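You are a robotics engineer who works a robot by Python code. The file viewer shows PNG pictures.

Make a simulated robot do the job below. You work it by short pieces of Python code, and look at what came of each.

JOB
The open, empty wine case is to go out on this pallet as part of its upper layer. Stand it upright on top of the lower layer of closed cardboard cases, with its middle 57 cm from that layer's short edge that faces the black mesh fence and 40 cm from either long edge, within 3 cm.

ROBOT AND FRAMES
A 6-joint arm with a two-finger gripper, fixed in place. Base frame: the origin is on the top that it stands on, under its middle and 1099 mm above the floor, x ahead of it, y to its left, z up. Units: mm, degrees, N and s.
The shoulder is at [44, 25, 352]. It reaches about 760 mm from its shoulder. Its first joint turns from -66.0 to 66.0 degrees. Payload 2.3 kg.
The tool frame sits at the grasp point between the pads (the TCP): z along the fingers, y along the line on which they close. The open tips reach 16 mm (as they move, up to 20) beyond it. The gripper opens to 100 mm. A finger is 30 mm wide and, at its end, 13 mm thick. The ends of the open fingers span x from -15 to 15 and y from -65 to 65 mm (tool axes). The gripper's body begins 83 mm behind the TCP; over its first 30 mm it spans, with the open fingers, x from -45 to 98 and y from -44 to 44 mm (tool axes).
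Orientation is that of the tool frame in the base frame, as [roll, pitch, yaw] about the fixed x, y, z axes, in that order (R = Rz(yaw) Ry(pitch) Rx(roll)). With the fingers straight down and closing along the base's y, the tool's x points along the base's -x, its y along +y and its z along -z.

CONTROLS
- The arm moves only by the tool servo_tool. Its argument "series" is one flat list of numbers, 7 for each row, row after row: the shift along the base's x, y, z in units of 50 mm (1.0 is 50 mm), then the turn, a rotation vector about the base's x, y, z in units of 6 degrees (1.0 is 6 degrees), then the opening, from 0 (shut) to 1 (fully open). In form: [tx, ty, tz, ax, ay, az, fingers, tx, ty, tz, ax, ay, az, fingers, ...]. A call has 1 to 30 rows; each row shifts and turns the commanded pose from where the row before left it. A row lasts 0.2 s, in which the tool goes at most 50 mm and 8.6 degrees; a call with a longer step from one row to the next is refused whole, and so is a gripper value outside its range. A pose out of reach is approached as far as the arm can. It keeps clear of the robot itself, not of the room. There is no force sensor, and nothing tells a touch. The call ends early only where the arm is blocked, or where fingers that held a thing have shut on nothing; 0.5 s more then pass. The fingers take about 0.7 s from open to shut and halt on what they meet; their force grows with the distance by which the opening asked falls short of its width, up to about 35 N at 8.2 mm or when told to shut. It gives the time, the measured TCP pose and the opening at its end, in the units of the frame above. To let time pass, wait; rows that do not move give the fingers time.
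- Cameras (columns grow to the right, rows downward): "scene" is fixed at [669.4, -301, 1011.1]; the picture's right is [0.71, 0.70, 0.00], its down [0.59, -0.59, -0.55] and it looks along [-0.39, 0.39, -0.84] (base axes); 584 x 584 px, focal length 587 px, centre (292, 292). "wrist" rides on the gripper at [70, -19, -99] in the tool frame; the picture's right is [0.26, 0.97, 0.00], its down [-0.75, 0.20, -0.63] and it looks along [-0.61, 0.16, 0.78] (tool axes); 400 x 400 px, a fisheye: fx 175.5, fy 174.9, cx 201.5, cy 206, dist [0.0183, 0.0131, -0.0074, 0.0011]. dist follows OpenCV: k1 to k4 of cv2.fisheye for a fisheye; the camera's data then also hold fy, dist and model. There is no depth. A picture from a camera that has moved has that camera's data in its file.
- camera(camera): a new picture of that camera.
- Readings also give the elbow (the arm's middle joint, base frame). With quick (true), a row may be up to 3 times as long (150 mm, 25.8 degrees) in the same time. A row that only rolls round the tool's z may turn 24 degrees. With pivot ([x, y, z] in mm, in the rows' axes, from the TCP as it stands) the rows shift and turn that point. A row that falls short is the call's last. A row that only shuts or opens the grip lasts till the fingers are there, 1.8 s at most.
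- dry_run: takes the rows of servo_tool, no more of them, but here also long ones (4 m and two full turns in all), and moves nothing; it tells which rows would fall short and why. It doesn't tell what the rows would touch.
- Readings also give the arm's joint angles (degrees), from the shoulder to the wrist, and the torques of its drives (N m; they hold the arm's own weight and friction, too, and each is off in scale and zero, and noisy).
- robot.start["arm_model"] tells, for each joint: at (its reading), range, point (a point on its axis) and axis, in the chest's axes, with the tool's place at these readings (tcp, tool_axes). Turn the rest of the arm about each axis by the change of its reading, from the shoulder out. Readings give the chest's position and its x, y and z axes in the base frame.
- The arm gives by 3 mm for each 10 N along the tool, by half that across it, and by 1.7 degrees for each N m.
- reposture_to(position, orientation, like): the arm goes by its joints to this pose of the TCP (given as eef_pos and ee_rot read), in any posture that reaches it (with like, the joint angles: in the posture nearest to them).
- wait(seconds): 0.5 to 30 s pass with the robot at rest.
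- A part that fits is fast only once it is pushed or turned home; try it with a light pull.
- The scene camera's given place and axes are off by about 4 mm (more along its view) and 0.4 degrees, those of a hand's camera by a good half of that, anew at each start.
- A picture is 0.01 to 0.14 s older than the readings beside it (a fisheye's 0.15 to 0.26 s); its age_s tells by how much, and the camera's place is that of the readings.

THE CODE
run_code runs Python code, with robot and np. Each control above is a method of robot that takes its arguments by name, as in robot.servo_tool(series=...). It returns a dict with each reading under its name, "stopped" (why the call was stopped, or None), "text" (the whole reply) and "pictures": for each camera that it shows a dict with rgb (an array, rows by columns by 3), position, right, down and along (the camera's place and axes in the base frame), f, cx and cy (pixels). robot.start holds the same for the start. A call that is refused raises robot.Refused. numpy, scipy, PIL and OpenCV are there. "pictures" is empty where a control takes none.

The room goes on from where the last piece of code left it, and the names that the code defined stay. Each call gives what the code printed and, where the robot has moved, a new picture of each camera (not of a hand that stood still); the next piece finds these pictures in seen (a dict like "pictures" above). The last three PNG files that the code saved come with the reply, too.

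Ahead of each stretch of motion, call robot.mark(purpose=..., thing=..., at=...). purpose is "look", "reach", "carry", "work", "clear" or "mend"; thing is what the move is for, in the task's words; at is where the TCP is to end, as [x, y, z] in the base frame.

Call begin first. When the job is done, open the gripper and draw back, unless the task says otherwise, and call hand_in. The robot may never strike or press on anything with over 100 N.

Request:
begin()

```text
The code runs in /workdir/runs/start0.
time: 0.0
eef_pos: [379.5, 214.3, 391.6]
ee_rot: [179.9, 0.0, 179.9]
width: 100.1
joint angles: [-29.3, 23.3, 0.0, 75.0, 0.1, 81.6, 29.3]
joint torques: [0.21, -7.75, -0.29, -3.31, -0.01, -0.01, 0.0]
elbow: [164.8, 95.1, 613.8]
chest position: [0.6, 0.2, 351.5]
chest axes: [[1.0, 0.0, 0.0], [0.0, 1.0, 0.0], [0.0, 0.0, 1.0]]
at 0 s; pictures: scene, wrist
```

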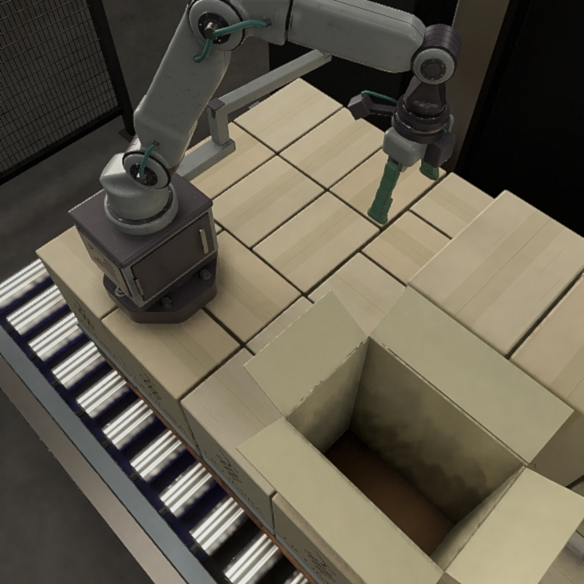

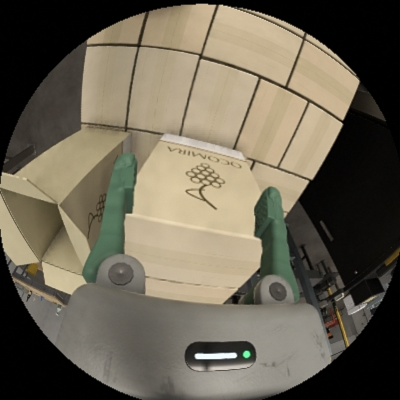

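```python
import cv2
from PIL import Image
print(robot.start.keys())
print(robot.start['text'])
print(robot.start['arm_model'])
P=robot.start['pictures']
for k,v in P.items():
    print(k,{a:b for a,b in v.items() if a!='rgb'})
S0=P['scene'];W0=P['wrist']
Image.fromarray(S0['rgb']).resize((1752,1752),Image.LANCZOS).save('s0.png')
Image.fromarray(W0['rgb']).resize((1600,1600),Image.LANCZOS).save('w0.png')
```

```text
dict_keys(['stopped', 'text', 'time', 'eef_pos', 'ee_rot', 'width', 'joint angles', 'joint torques', 'elbow', 'chest position', 'chest axes', 'pictures', 'arm_model'])
time: 0.0
eef_pos: [379.5, 214.3, 391.6]
ee_rot: [179.9, 0.0, 179.9]
width: 100.1
joint angles: [-29.3, 23.3, 0.0, 75.0, 0.1, 81.6, 29.3]
joint torques: [0.21, -7.75, -0.29, -3.31, -0.01, -0.01, 0.0]
elbow: [164.8, 95.1, 613.8]
chest position: [0.6, 0.2, 351.5]
chest axes: [[1.0, 0.0, 0.0], [0.0, 1.0, 0.0], [0.0, 0.0, 1.0]]
{'at': [-29.35, 23.27, 0.0, 75.05, 0.09, 81.6, 29.33], 'range': [[-64.0, 64.0], [-84.0, 118.0], [0.0, 0.0], [2.0, 147.0], [-164.0, 164.0], [-115.0, 115.0], [-172.0, 172.0]], 'point': [[0.0, 0.0, -112.0], [43.6, 24.5, 0.0], [74.3, 41.8, 81.9], [166.7, 93.7, 262.6], [237.1, 133.3, 277.1], [379.6, 213.4, 253.2], [379.6, 213.6, 190.2]], 'axis': [[0.0, 0.0, -1.0], [-0.4901, 0.8717, 0.0], [0.0, 0.0, 0.0], [-0.4901, 0.8717, 0.0], [0.8625, 0.4849, -0.1446], [-0.4899, 0.8718, 0.0016], [0.0005, 0.0022, -1.0]], 'slides': [False, False, False, False, False, False, False], 'tcp': [379.7, 213.9, 40.2], 'tool_axes': [[-1.0, -0.0001, -0.0005], [-0.0001, 1.0, 0.0022], [0.0005, 0.0022, -1.0]]}
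scene {'position': array([ 669.4, -301. , 1011.1]), 'right': array([0.7103, 0.7039, 0.    ]), 'down': array([ 0.5894, -0.5946, -0.5469]), 'along': array([-0.385 ,  0.3884, -0.8372]), 'f': 586.7, 'cx': 292.0, 'cy': 292.0, 'age_s': 0.079}
wrist {'position': array([310. , 194.1, 491.2]), 'right': array([-0.258 ,  0.9662,  0.0025]), 'down': array([0.751 , 0.1988, 0.6296]), 'along': array([ 0.6078,  0.1642, -0.7769]), 'f': 175.5, 'cx': 201.5, 'cy': 206.0, 'fy': 174.9, 'dist': array([ 0.0183,  0.0131, -0.0074,  0.0011]), 'model': 'fisheye', 'age_s': 0.219}
at 0 s; pictures: s0.png, w0.png
```

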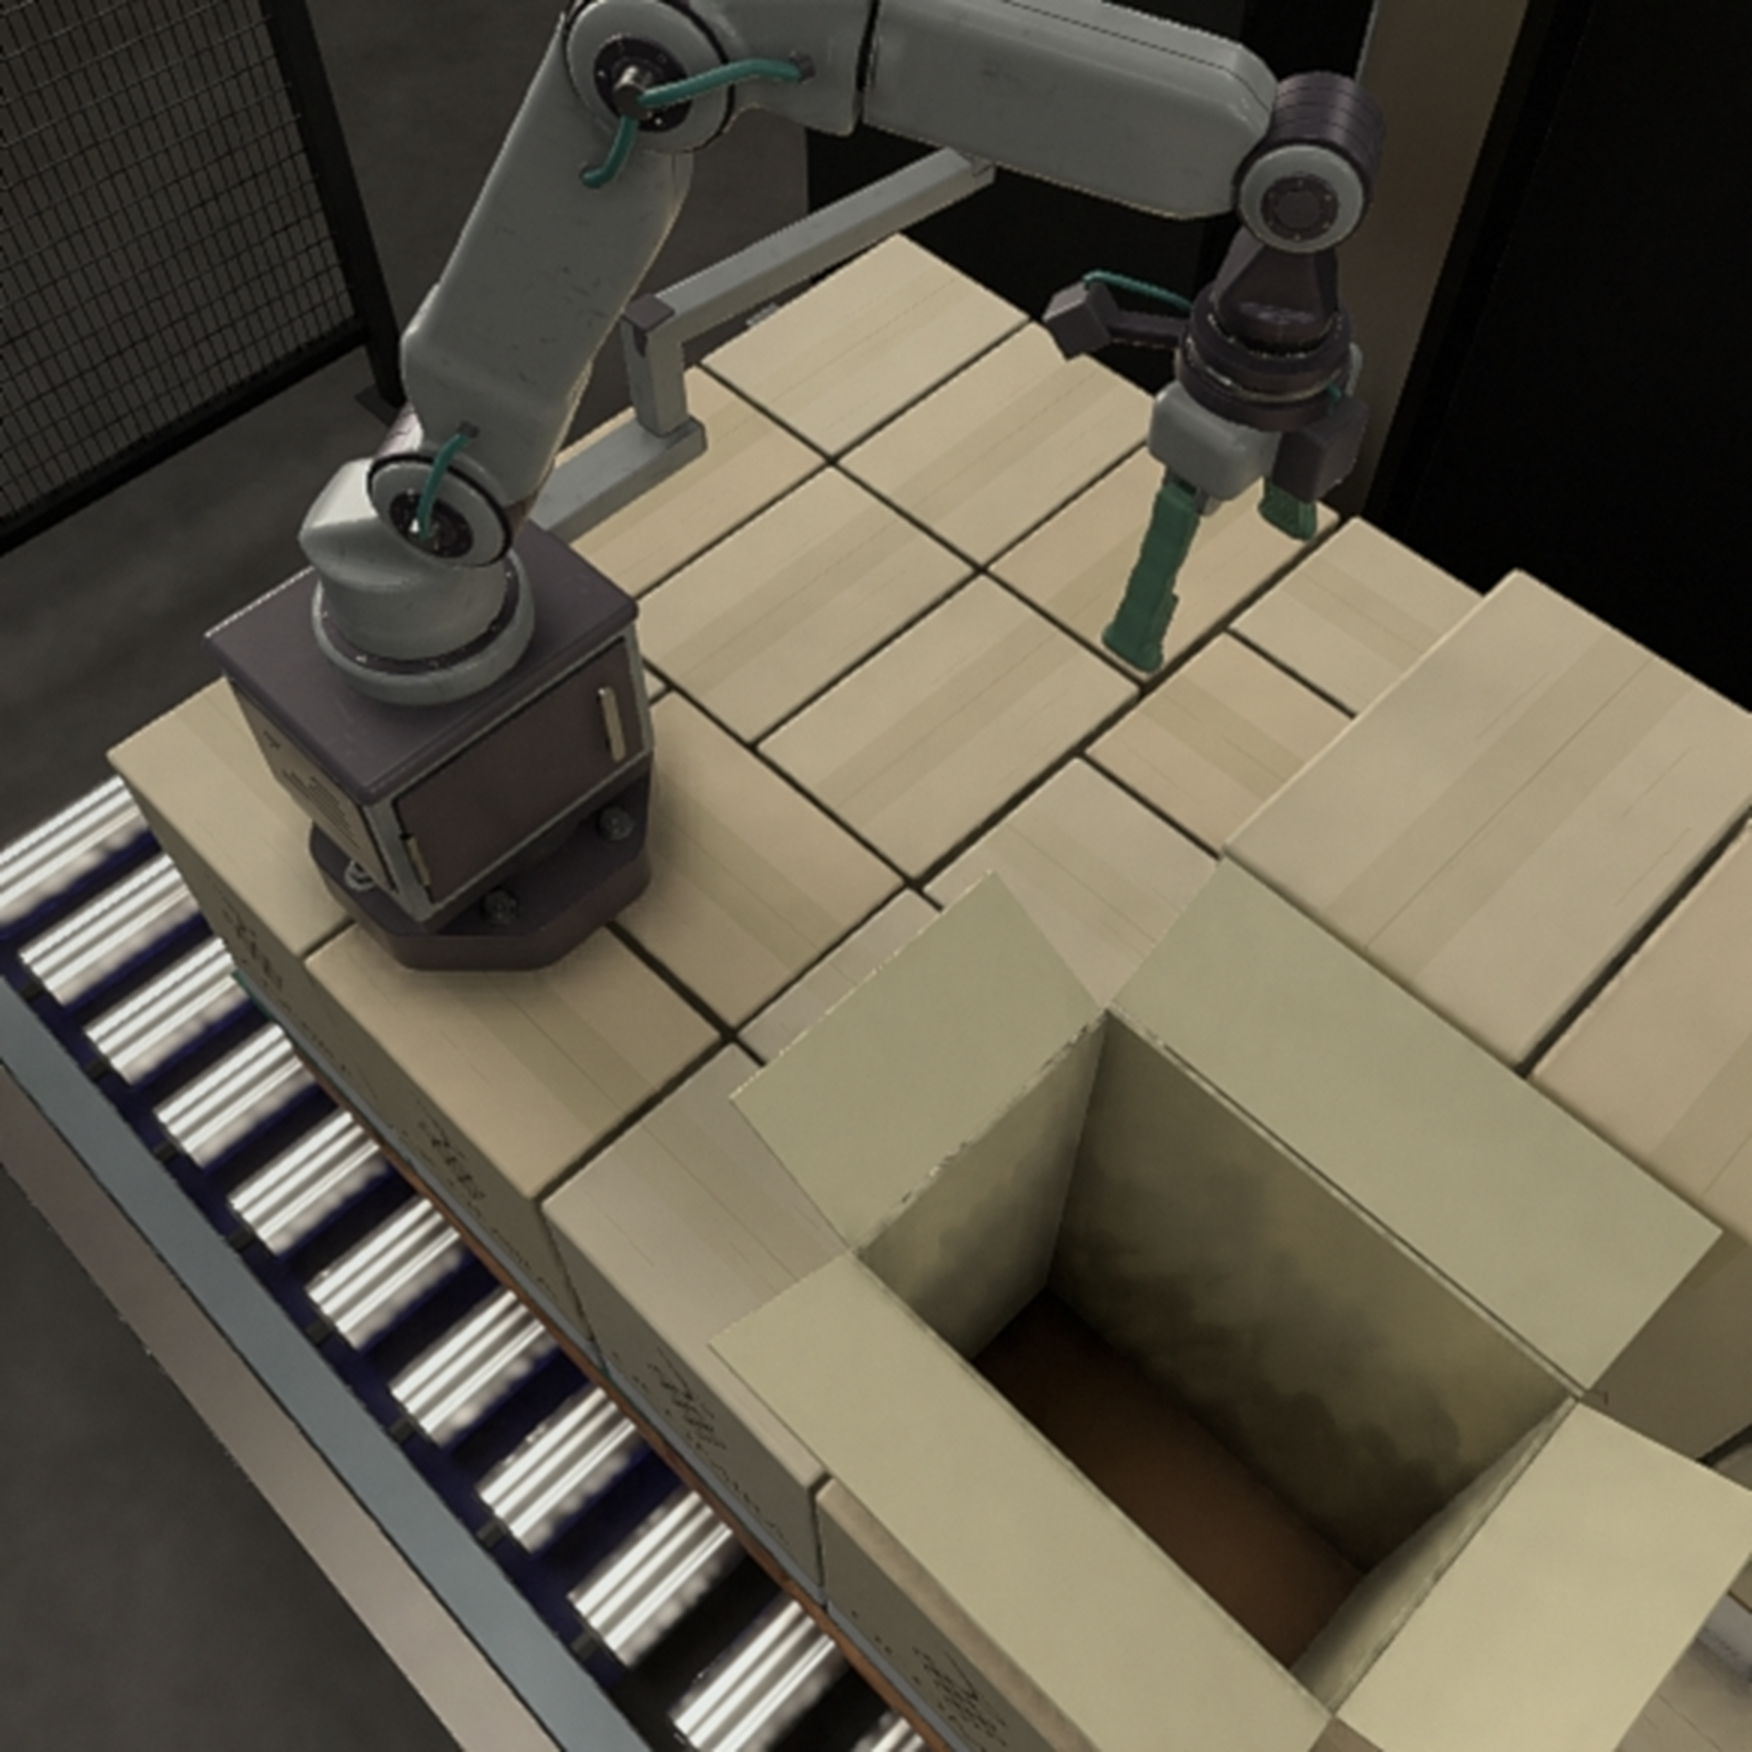

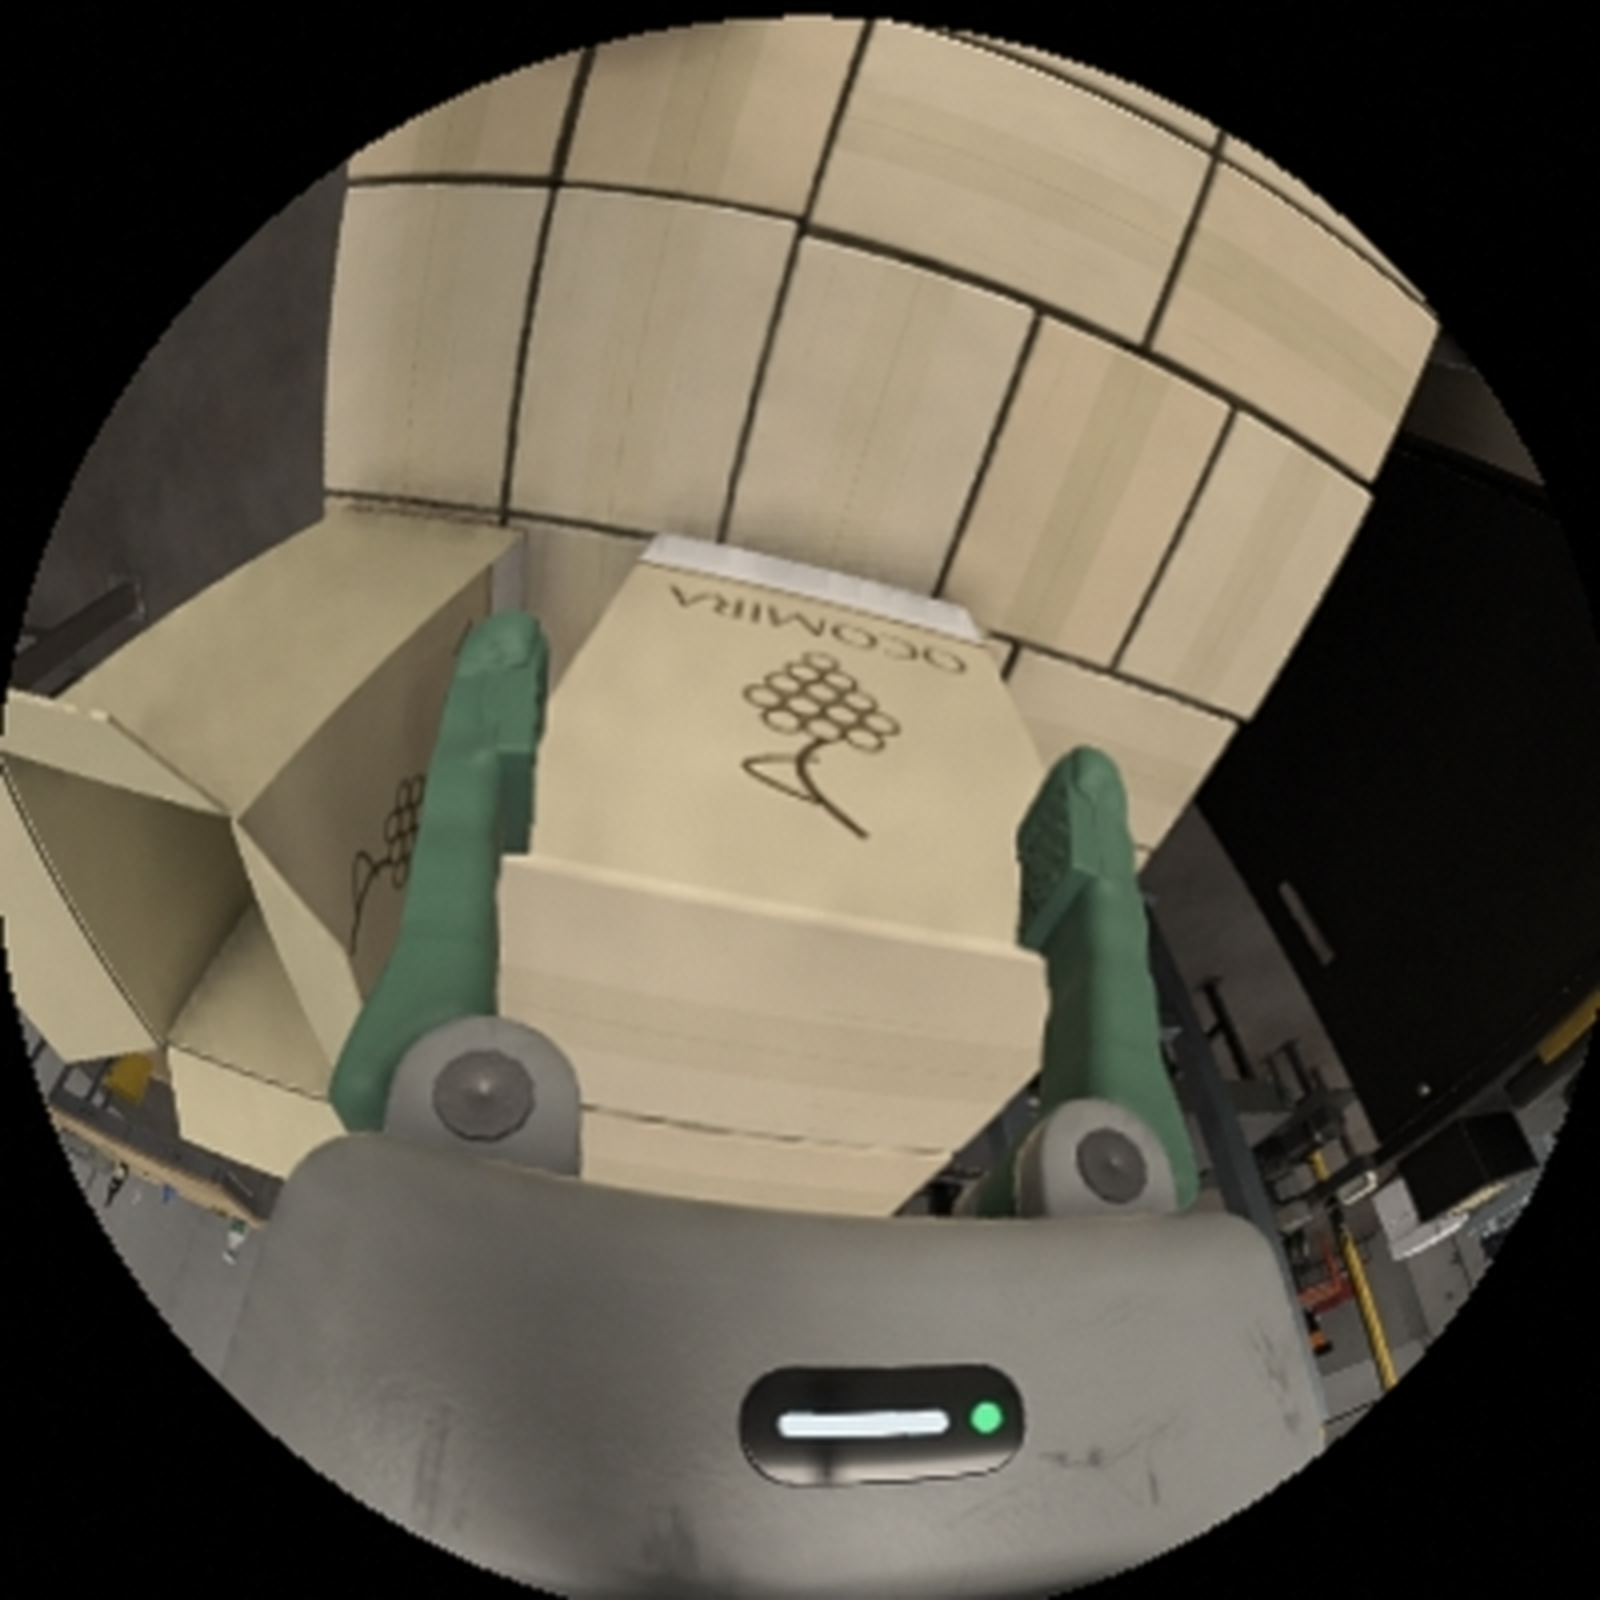

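```python
def ray(c,u,v):
    if c.get('model')=='fisheye':
        K=np.array([[c['f'],0,c['cx']],[0,c['fy'],c['cy']],[0,0,1.]])
        xd=(u-c['cx'])/c['f']; yd=(v-c['cy'])/c['fy']
        td=np.hypot(xd,yd); th=td; k=c['dist']
        for _ in range(30):
            th=td/(1+k[0]*th**2+k[1]*th**4+k[2]*th**6+k[3]*th**8)
        s=np.sin(th)/max(td,1e-9)
        d=np.array([xd*s,yd*s,np.cos(th)])
    else:
        d=np.array([(u-c['cx'])/c['f'],(v-c['cy'])/c['f'],1.])
    d=d[0]*np.array(c['right'])+d[1]*np.array(c['down'])+d[2]*np.array(c['along'])
    return np.array(c['position'],float),d/np.linalg.norm(d)
def onz(c,u,v,z=0):
    o,d=ray(c,u,v); return o+d*(z-o[2])/d[2]
def proj(c,p):
    q=np.array(p,float)-c['position']
    x,y,z=q@c['right'],q@c['down'],q@c['along']
    if c.get('model')=='fisheye':
        r=np.hypot(x,y); th=np.arctan2(r,z);k=c['dist']
        td=th*(1+k[0]*th**2+k[1]*th**4+k[2]*th**6+k[3]*th**8)
        return np.stack([c['cx']+c['f']*td*x/r,c['cy']+c['fy']*td*y/r],-1)
    return np.stack([c['cx']+c['f']*x/z,c['cy']+c['f']*y/z],-1)
def tri(*obs):
    A=np.zeros((3,3));b=np.zeros(3);rs=[]
    for c,u,v in obs:
        o,d=ray(c,u,v);M=np.eye(3)-np.outer(d,d);A+=M;b+=M@o;rs.append((o,M))
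    p=np.linalg.solve(A,b)
    return p.round(1),[round(float(np.linalg.norm(M@(p-o))),1) for o,M in rs]
np.set_printoptions(suppress=True,precision=1)
s=lambda x,y:(S0,x/3-.5,y/3-.5)
w=lambda x,y:(W0,x/4-.5,y/4-.5)
for n,p in dict(c1=(108,753),c2=(898,233),e1=(305,958),e2=(540,1203),e3=(820,1487),f1=(1033,320),f2=(1345,517),f3=(1480,595),g1=(700,362),g2=(225,680),j1=(732,1036),j2=(915,885),j3=(1082,753),j4=(1145,688),j5=(1225,627)).items():
    print(n,onz(*s(*p)))
print()
for n,p in dict(e2=(347,183),e3=(325,493),j1=(557,182),j2=(803,226),j3=(1042,311),j4=(1146,350),j5=(1237,405),f2=(1375,490),f3=(1248,722),f4=(1440,322),case_bl=(325,517),case_br=(524,533),cl_l=(660,534),cl_r=(968,607)).items():
    print(n,onz(*w(*p)))
print(tri(s(732,1036),w(557,182)),tri(s(915,885),w(803,226)),tri(s(1345,517),w(1375,490)))
print('rim -x+y',tri(s(1108,1010),w(235,820)))
print('rim +x-y',tri(s(1335,1715),w(165,1043)))
print('rim -x-y',tri(s(852,1252),w(0,752)))
def ortho(c,z=0,x0=-300,x1=1100,y0=-400,y1=800,sc=1):
    X,Y=np.meshgrid(np.arange(x0,x1,sc),np.arange(y1,y0,-sc))
    uv=proj(c,np.stack([X,Y,np.full(X.shape,z)],-1)).astype(np.float32)
    im=cv2.remap(c['rgb'],uv[...,0],uv[...,1],cv2.INTER_CUBIC)
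    im=im.copy()
    for x in range(-(-x0//100)*100,x1,100):
        cv2.line(im,(int((x-x0)/sc),0),(int((x-x0)/sc),im.shape[0]),(0,160,255),1);cv2.putText(im,str(x),(int((x-x0)/sc)+2,14),0,.5,(255,0,0))
    for y in range(-(-y0//100)*100,y1,100):
        cv2.line(im,(0,int((y1-y)/sc)),(im.shape[1],int((y1-y)/sc)),(0,160,255),1);cv2.putText(im,str(y),(2,int((y1-y)/sc)-2),0,.5,(255,0,0))
    return im
Image.fromarray(ortho(S0)).save('os.png');Image.fromarray(ortho(W0)).save('ow.png')
```

```text
c1 [-264.1 -145.6    0. ]
c2 [-271.2  674.2    0. ]
e1 [ -21.4 -145.9    0. ]
e2 [ 225.2 -146.4    0. ]
e3 [ 468.4 -143.9    0. ]
f1 [-105.6  672.     0. ]
f2 [227.3 671.   -0. ]
f3 [350.4 676.9  -0. ]
g1 [-270.4  433.1    0. ]
g2 [-261.7  -47.9    0. ]
j1 [223.8  14.6   0. ]
j2 [227.  181.8   0. ]
j3 [233.6 347.6   0. ]
j4 [227.1 425.7   0. ]
j5 [231.8 513.9   0. ]

e2 [ 229.9 -149.8    0. ]
e3 [ 468.4 -149.3    0. ]
j1 [229.   10.2   0. ]
j2 [232.9 171.6   0. ]
j3 [237.9 333.5   0. ]
j4 [232.5 412.1   0. ]
j5 [236.5 495.8   0. ]
f2 [232.8 654.6   0. ]
f3 [473.  654.6   0. ]
f4 [ 70.8 647.3   0. ]
case_bl [ 488.5 -149.8    0. ]
case_br [480.4  26.2   0. ]
cl_l [462.7 127.5   0. ]
cl_r [459.5 359.    0. ]
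(array([228.9,  12.5,   7.9]), [1.5, 1.5]) (array([235.8, 172.4,  19.8]), [0.2, 0.2]) (array([234.7, 649.8,  13.7]), [5.8, 5.8])
rim -x+y (array([479.1,  31.8, 338.8]), [1.1, 1.1])
rim +x-y (array([ 716.9, -125.2,  333.7]), [2.9, 2.9])
rim -x-y (array([ 479.3, -123.1,  337.9]), [0.4, 0.4])
at 0 s; pictures: os.png, ow.png
```

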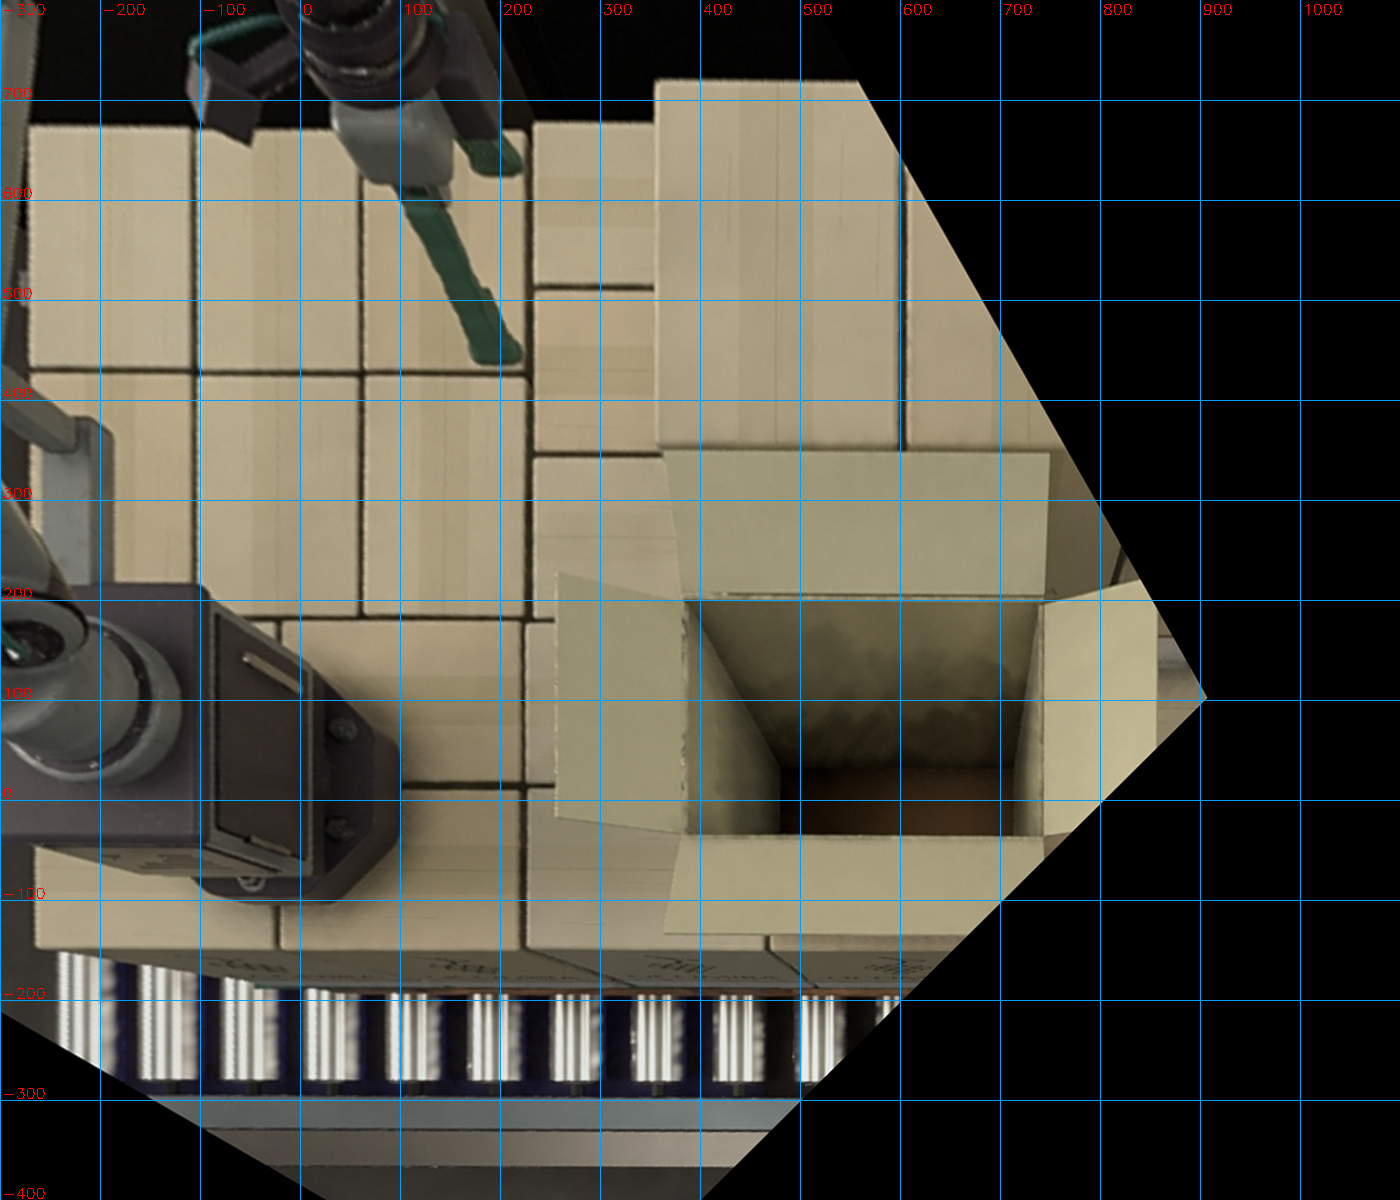

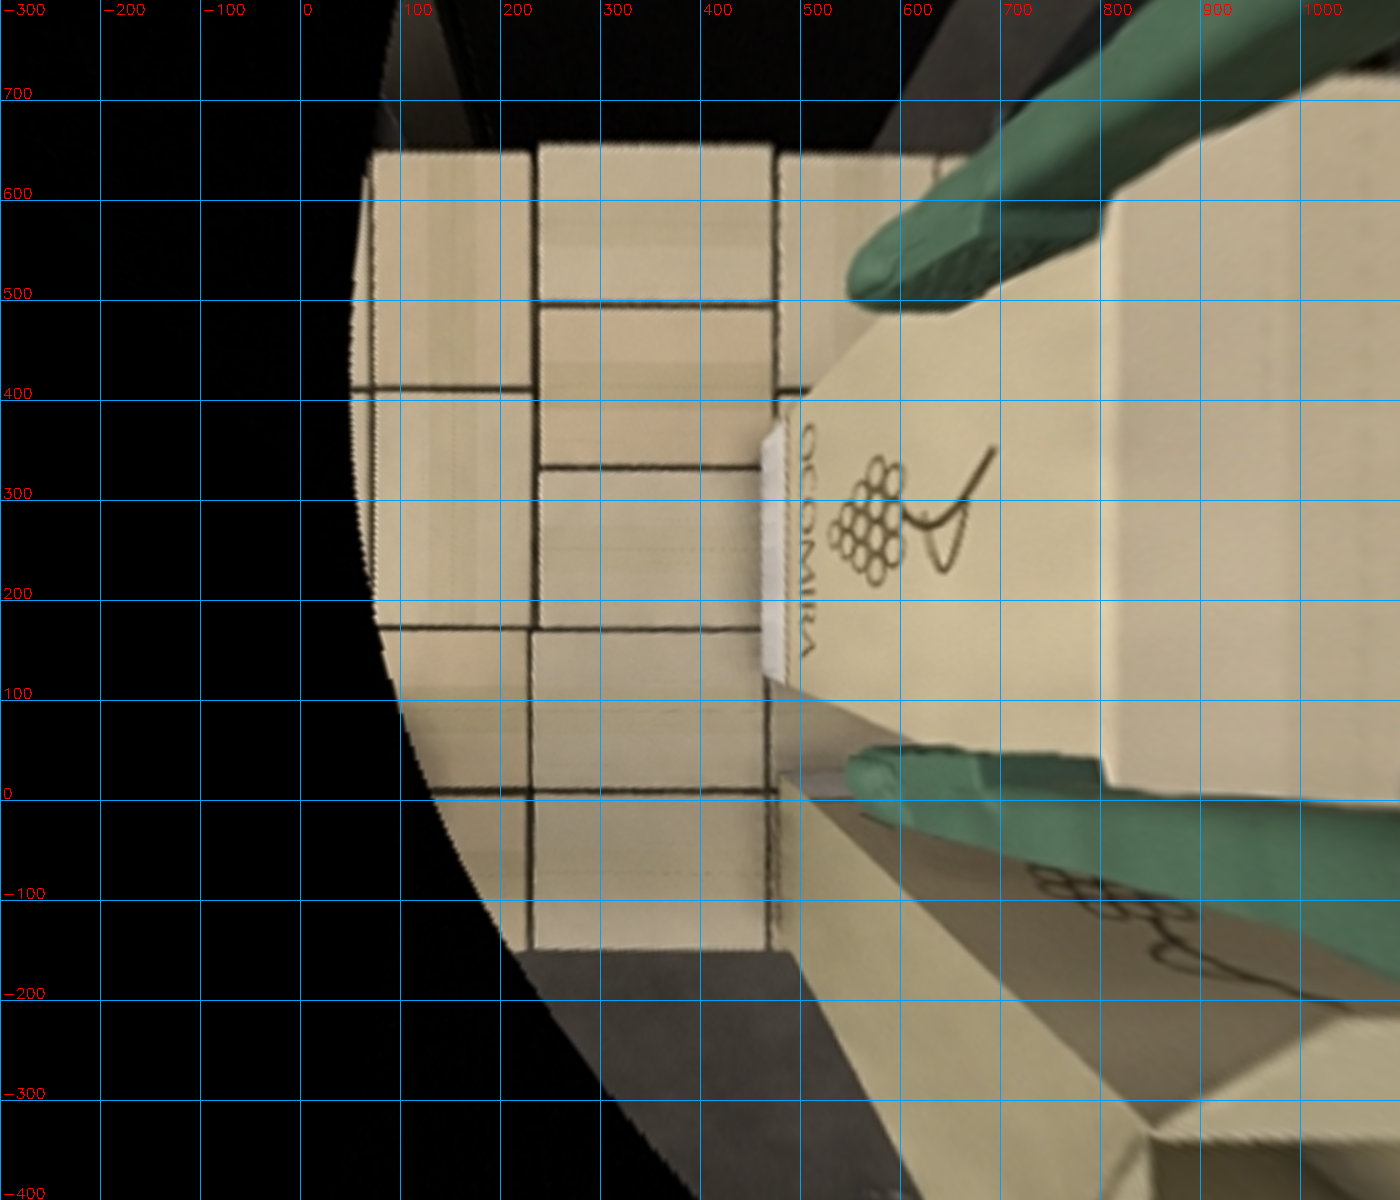

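```python
def avg(name,n=6):
    ps=[robot.camera(camera=name)['pictures'][name] for _ in range(n)]
    c=dict(ps[-1]); c['rgb']=np.mean([p['rgb'].astype(float) for p in ps],0).round().astype(np.uint8); return c
Sa=avg('scene',4);Wa=avg('wrist',4)
def crop(c,u0,v0,u1,v1,k,fn,pts=(),lines=(),gain=1.0,grid=10):
    im=np.clip(c['rgb'][v0:v1,u0:u1].astype(float)*gain,0,255).astype(np.uint8)
    im=cv2.resize(im,None,fx=k,fy=k,interpolation=cv2.INTER_CUBIC)
    T=lambda p:(int(round((p[0]-u0+.5)*k)),int(round((p[1]-v0+.5)*k)))
    if grid:
        for u in range(-(-u0//grid)*grid,u1,grid):
            x=T((u,0))[0];cv2.line(im,(x,0),(x,8),(255,0,0),1);cv2.putText(im,str(u),(x-12,20),0,.4,(255,0,0))
        for v in range(-(-v0//grid)*grid,v1,grid):
            y=T((0,v))[1];cv2.line(im,(0,y),(8,y),(255,0,0),1);cv2.putText(im,str(v),(10,y+4),0,.4,(255,0,0))
    for p in pts: cv2.circle(im,T(proj(c,p)),4,(255,0,0),1)
    for a,b in lines:
        q=[T(proj(c,np.array(a)*(1-t)+np.array(b)*t)) for t in np.linspace(0,1,16)]
        cv2.polylines(im,[np.array(q,np.int32)],False,(0,255,255),1)
    Image.fromarray(im).save(fn)
crop(Wa,0,110,150,310,8,'a.png')
crop(Sa,224,270,584,584,4,'b.png',grid=20)
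crop(Sa,330,60,480,240,8,'c.png',gain=1.5)
```

```text
at 0 s; pictures: a.png, b.png, c.png
```

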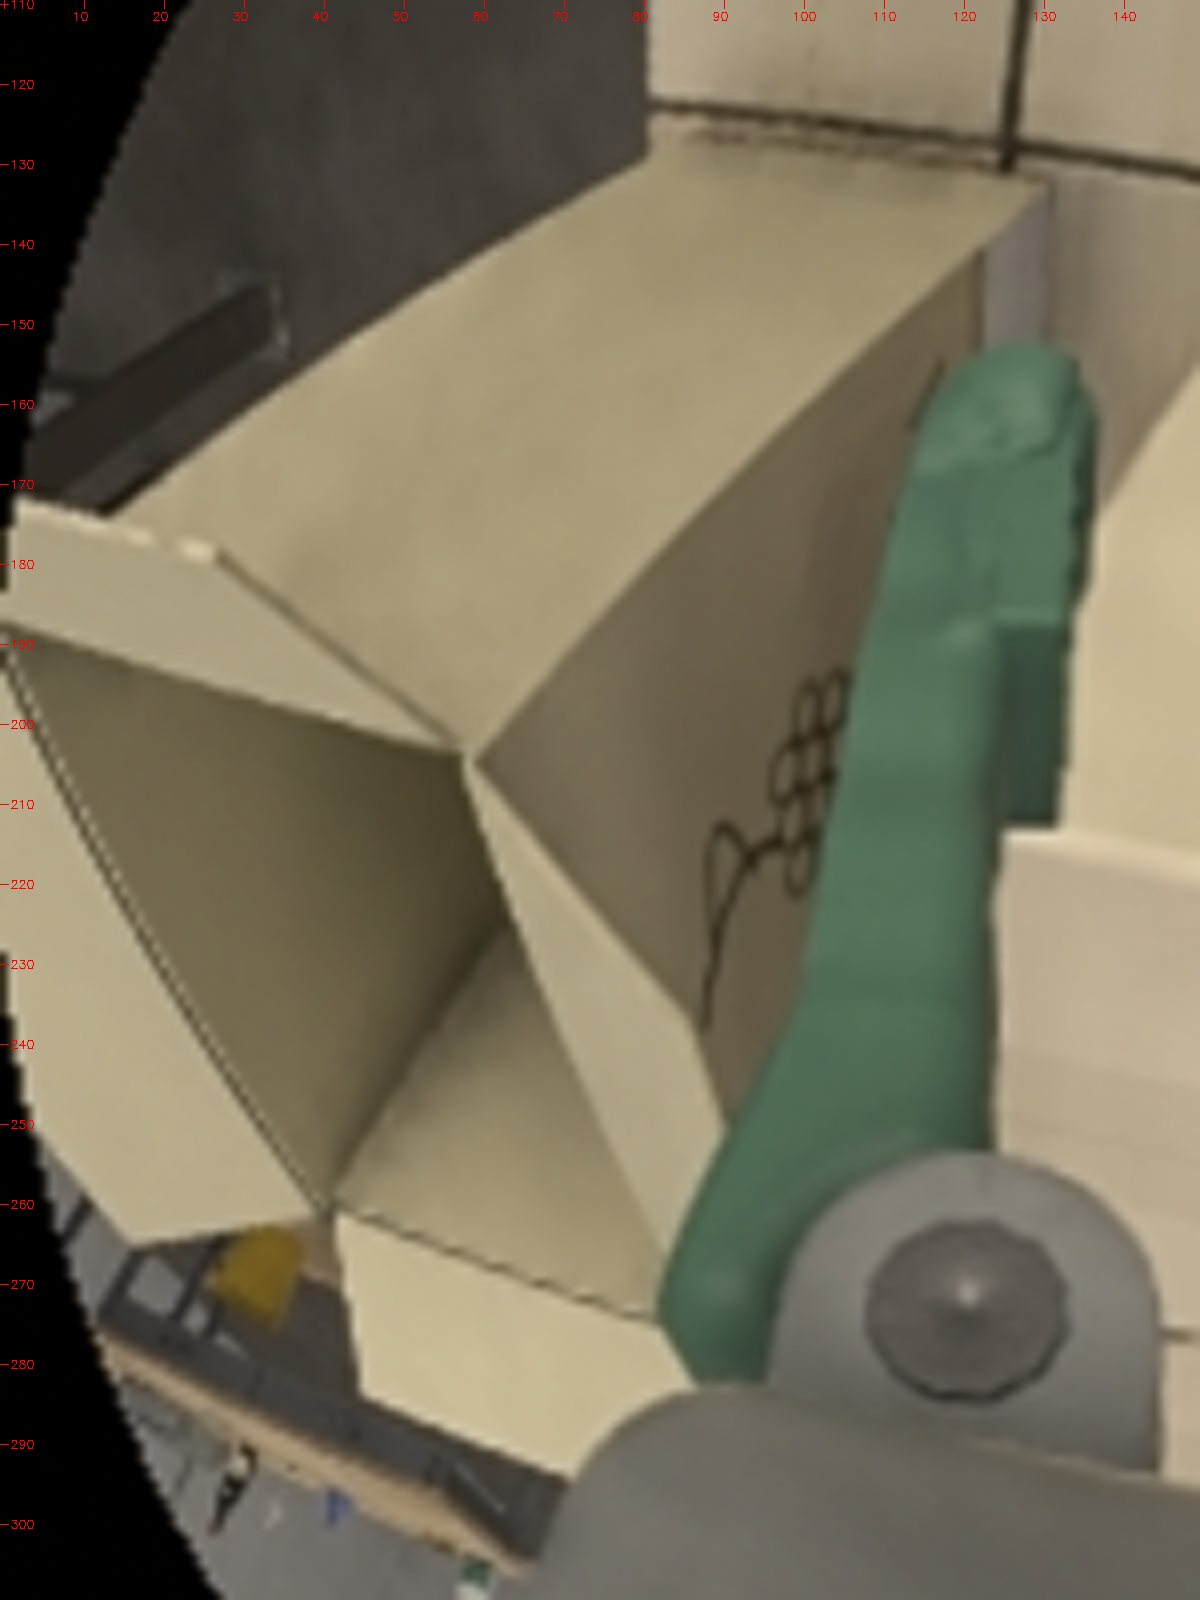

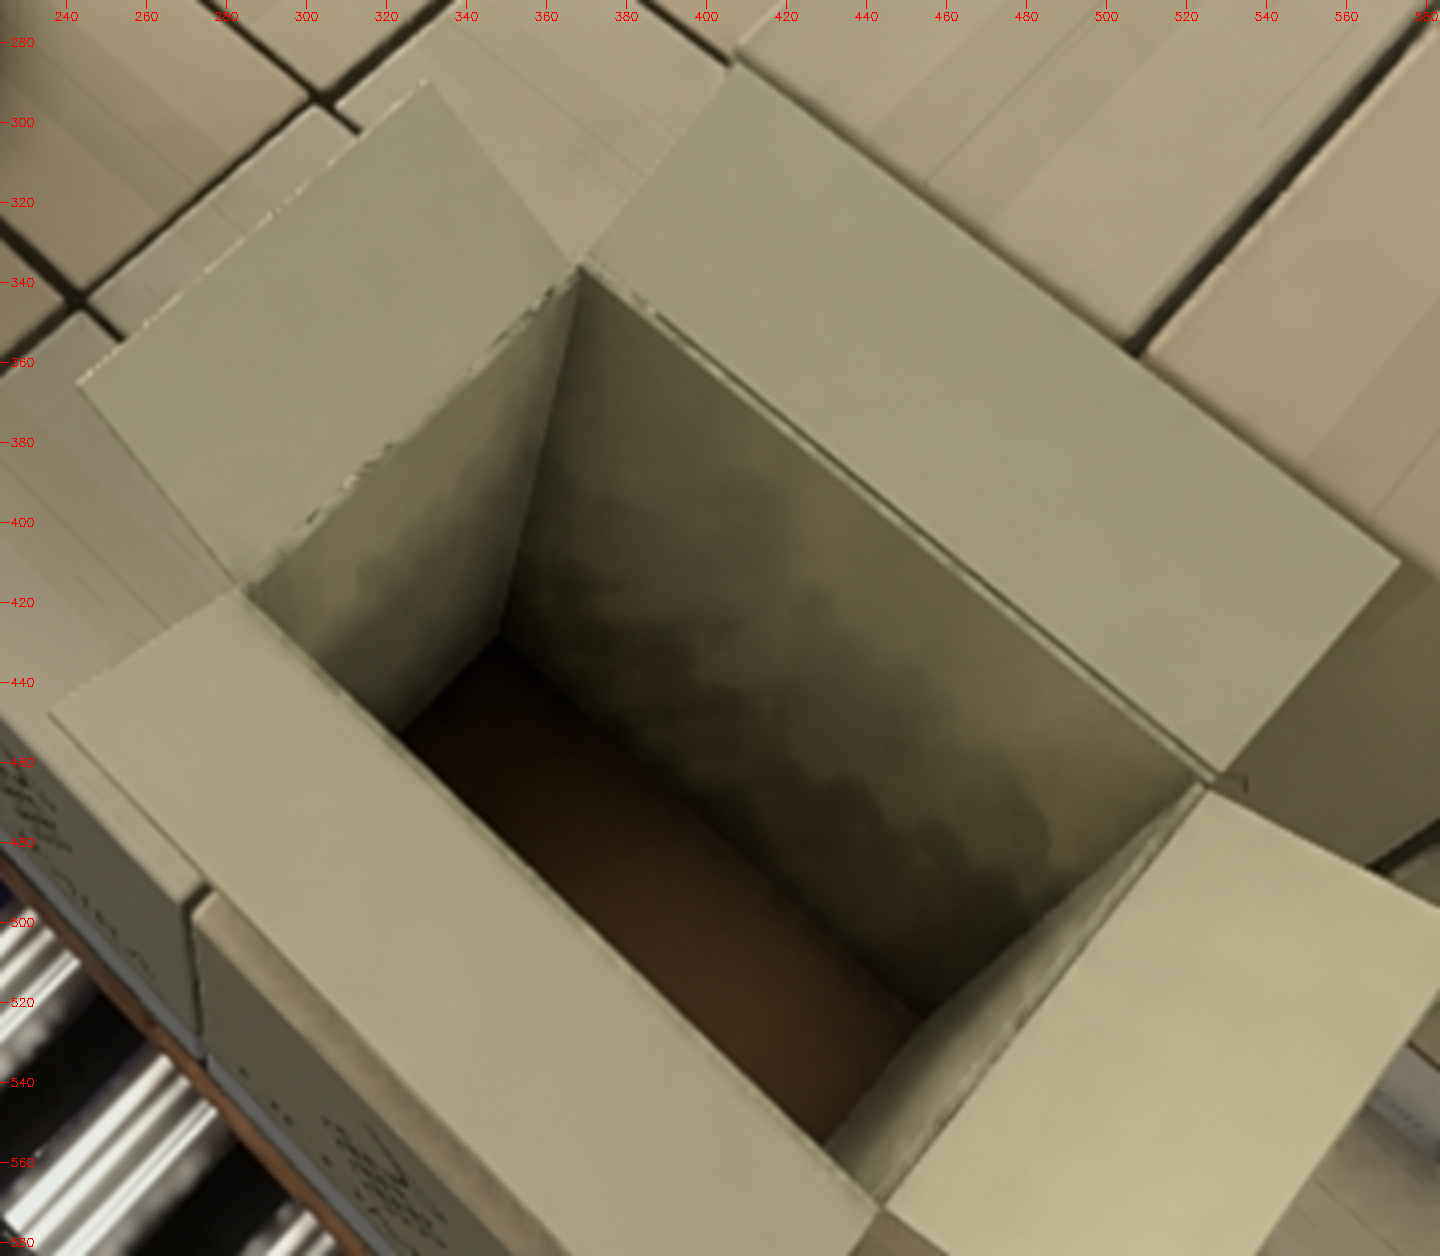

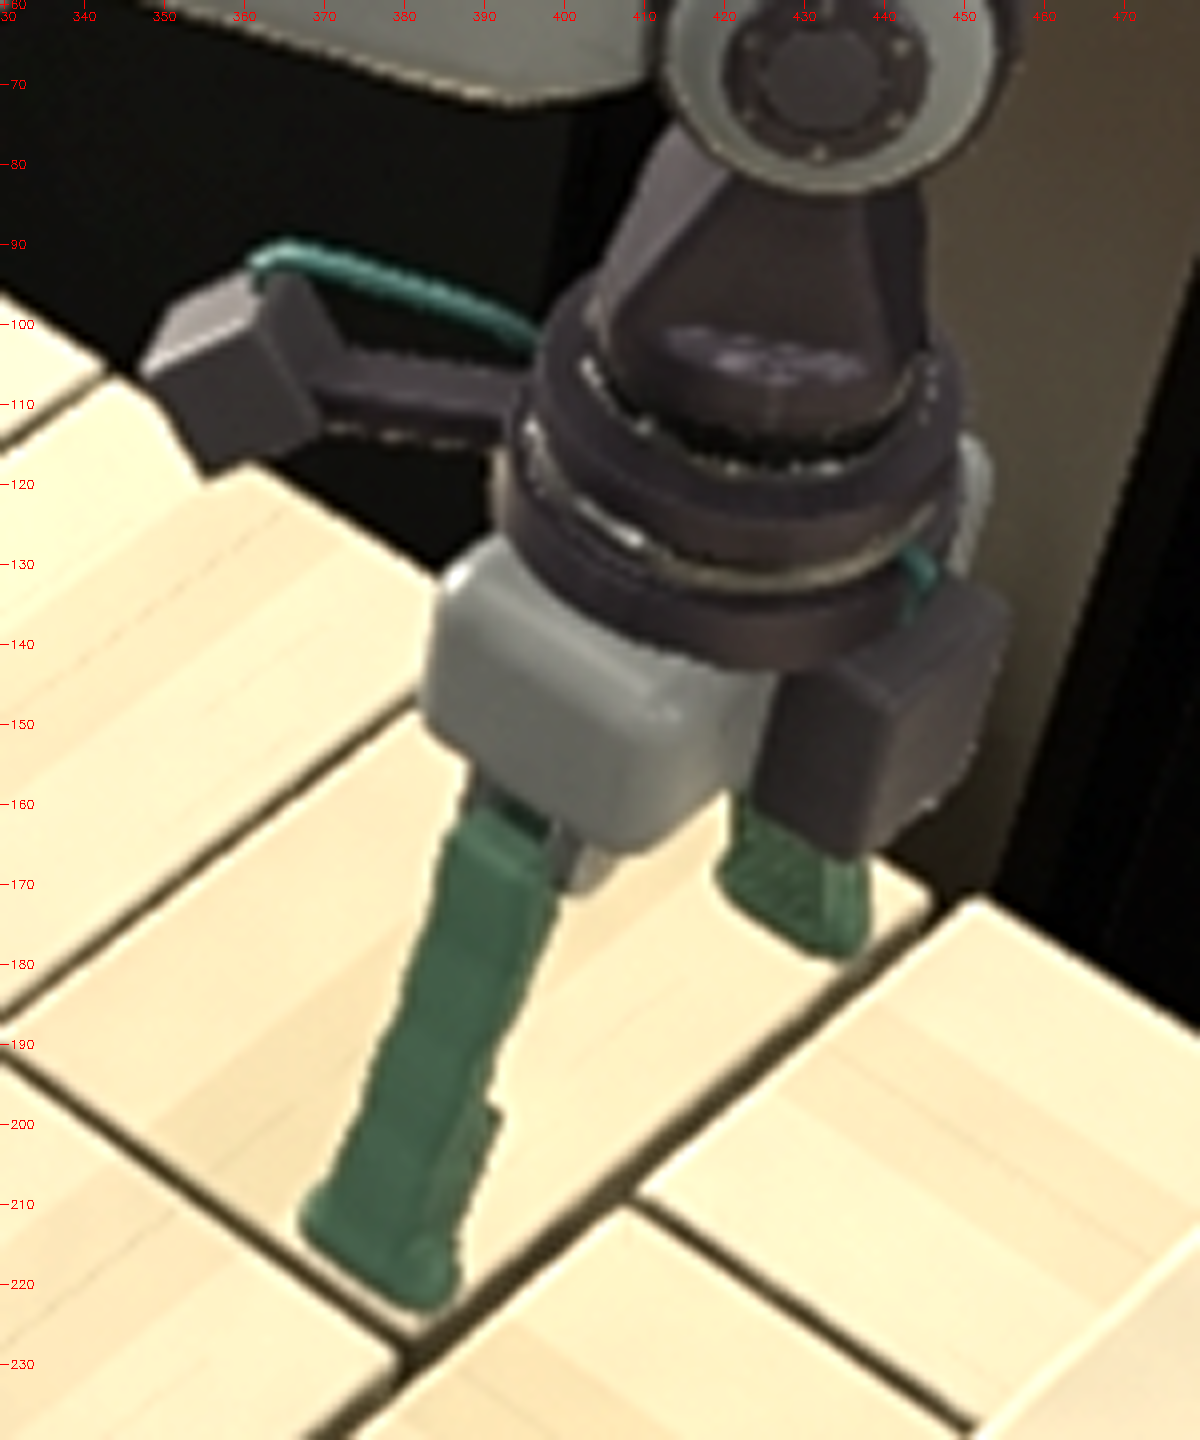

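```python
from scipy.optimize import least_squares
from scipy.spatial.transform import Rotation as Rot
def adj(c,p):
    c=dict(c);R=Rot.from_rotvec(np.radians(p[3:6])).as_matrix()
    c['position']=np.array(c['position'])+p[:3]
    for k in('right','down','along'):c[k]=R@np.array(c[k])
    return c
A=lambda x,y:(x/8-.5,110+y/8-.5)
B=lambda x,y:(224+x/4-.5,270+y/4-.5)
s3=lambda x,y:(x/3-.5,y/3-.5); w4=lambda x,y:(x/4-.5,y/4-.5)
ground=[(s3(540,1200),w4(347,183)),(s3(731,1036),w4(557,182)),(s3(913,884),w4(803,226)),(s3(1082,753),w4(1042,311)),(s3(1145,686),w4(1146,350)),(s3(1225,626),w4(1237,405)),(s3(1343,520),w4(1372,488))]
free=dict(r_mp=(B(581,264),A(464,756)),r_pm=(B(882,1207),A(330,1205)),r_mm=(B(243,590),A(-8,622)),
 f1_p=(B(428,80),A(218,548)),f1_m=(B(77,383),A(15,498)),f2_m=(B(735,64),A(695,1025)),cl=(s3(1517,570),None))
del free['cl']
def res(x):
    S=adj(Sa,x[:6]);W=adj(Wa,x[6:12]);r=[x[:3]/4,x[3:6]/.35,x[6:9]/2.2,x[9:12]/.22]
    i=12
    for a,b in ground:
        p=[x[i],x[i+1],0];i+=2;r+=[(proj(S,p)-a)/.5,(proj(W,p)-b)/.5]
    for a,b in free.values():
        p=x[i:i+3];i+=3;r+=[(proj(S,p)-a)/.7,(proj(W,p)-b)/.7]
    # finger tips
    r+=[(proj(S,[379.5,214.3-58,391.6-14])-(330+372/8-.5,60+1255/8-.5))/1.5]
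    return np.concatenate(r)
x0=np.concatenate([np.zeros(12)]+[onz(Wa,*b)[:2] for a,b in ground]+[tri((Sa,*a),(Wa,*b))[0] for a,b in free.values()])
o=least_squares(res,x0);x=o.x
np.set_printoptions(precision=2)
print(x[:6],x[6:12]);print(res(x))
Sc=adj(Sa,x[:6]);Wc=adj(Wa,x[6:12])
print(x[12:26].reshape(-1,2))
for n,p in zip(free,x[26:].reshape(-1,3)):print(n,p)
for n,p in dict(c1=(108,753),c2=(898,233),e1=(305,958),e2=(540,1203),e3=(820,1487),f1=(1033,320),f2=(1345,517),f3=(1480,595),g1=(700,362),g2=(225,680)).items():
    print(n,onz(Sc,*s3(*p)))
for n,p in dict(cl1=(1517,570),cl2=(1224,850),cl3=(1520,1068)).items(): print(n,onz(Sc,*s3(*p),335))
print(onz(Sc,*B(1210,780),335),onz(Sc,*B(500,632),3))
Image.fromarray(ortho(Sc)).save('os.png')
```

```text
[ 12.18  -2.56 -16.44  -0.05   0.55   0.18] [-7.1   3.04  8.16 -0.46 -0.84 -0.34]
[  3.05  -0.64  -4.11  -0.14   1.57   0.51  -3.23   1.38   3.71  -2.11
  -3.81  -1.53  -1.55  -0.24   2.21   2.26  -0.59  -1.33  -0.7    1.68
  -0.07  -0.11  -0.05   0.14  -0.46  -0.36  -0.16   0.73   0.47   0.11
  -0.06  -0.64  -0.08   0.47   0.56  -0.04   0.8   -0.15  -0.47  -1.19
  -2.4    0.06   2.04   2.17  -0.65   0.11   1.3    1.24  -3.88  -0.98
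   5.34   4.42  -4.61  -0.83   3.3    3.24  12.55   5.15 -15.77 -13.02
   0.96  -0.24  -0.69  -0.77  -0.36  -2.23]
[[ 230.14 -152.7 ]
 [ 229.08    6.04]
 [ 232.01  170.68]
 [ 239.14  334.7 ]
 [ 232.34  413.44]
 [ 237.31  498.91]
 [ 234.08  650.9 ]]
r_mp [486.96  20.29 339.43]
r_pm [ 721.53 -134.36  345.8 ]
r_mm [ 487.71 -133.34  342.66]
f1_p [417.27  18.41 375.17]
f1_m [ 421.69 -119.02  352.08]
f2_m [487.9   91.85 379.41]
c1 [-254.92 -153.14    0.  ]
c2 [-263.97  659.84    0.  ]
e1 [ -12.46 -153.04    0.  ]
e2 [ 232.79 -153.12    0.  ]
e3 [ 473.43 -150.24    0.  ]
f1 [-98.47 656.61   0.  ]
f2 [232.65 653.66   0.  ]
f3 [354.46 658.69   0.  ]
g1 [-262.54  420.88    0.  ]
g2 [-252.76  -56.24    0.  ]
cl1 [468.23 361.98 335.  ]
cl2 [470.91 123.15 335.  ]
cl3 [628.34 123.33 335.  ]
[721.51  22.39 335.  ] [485.    23.66   3.  ]
at 0 s; pictures: os.png
```

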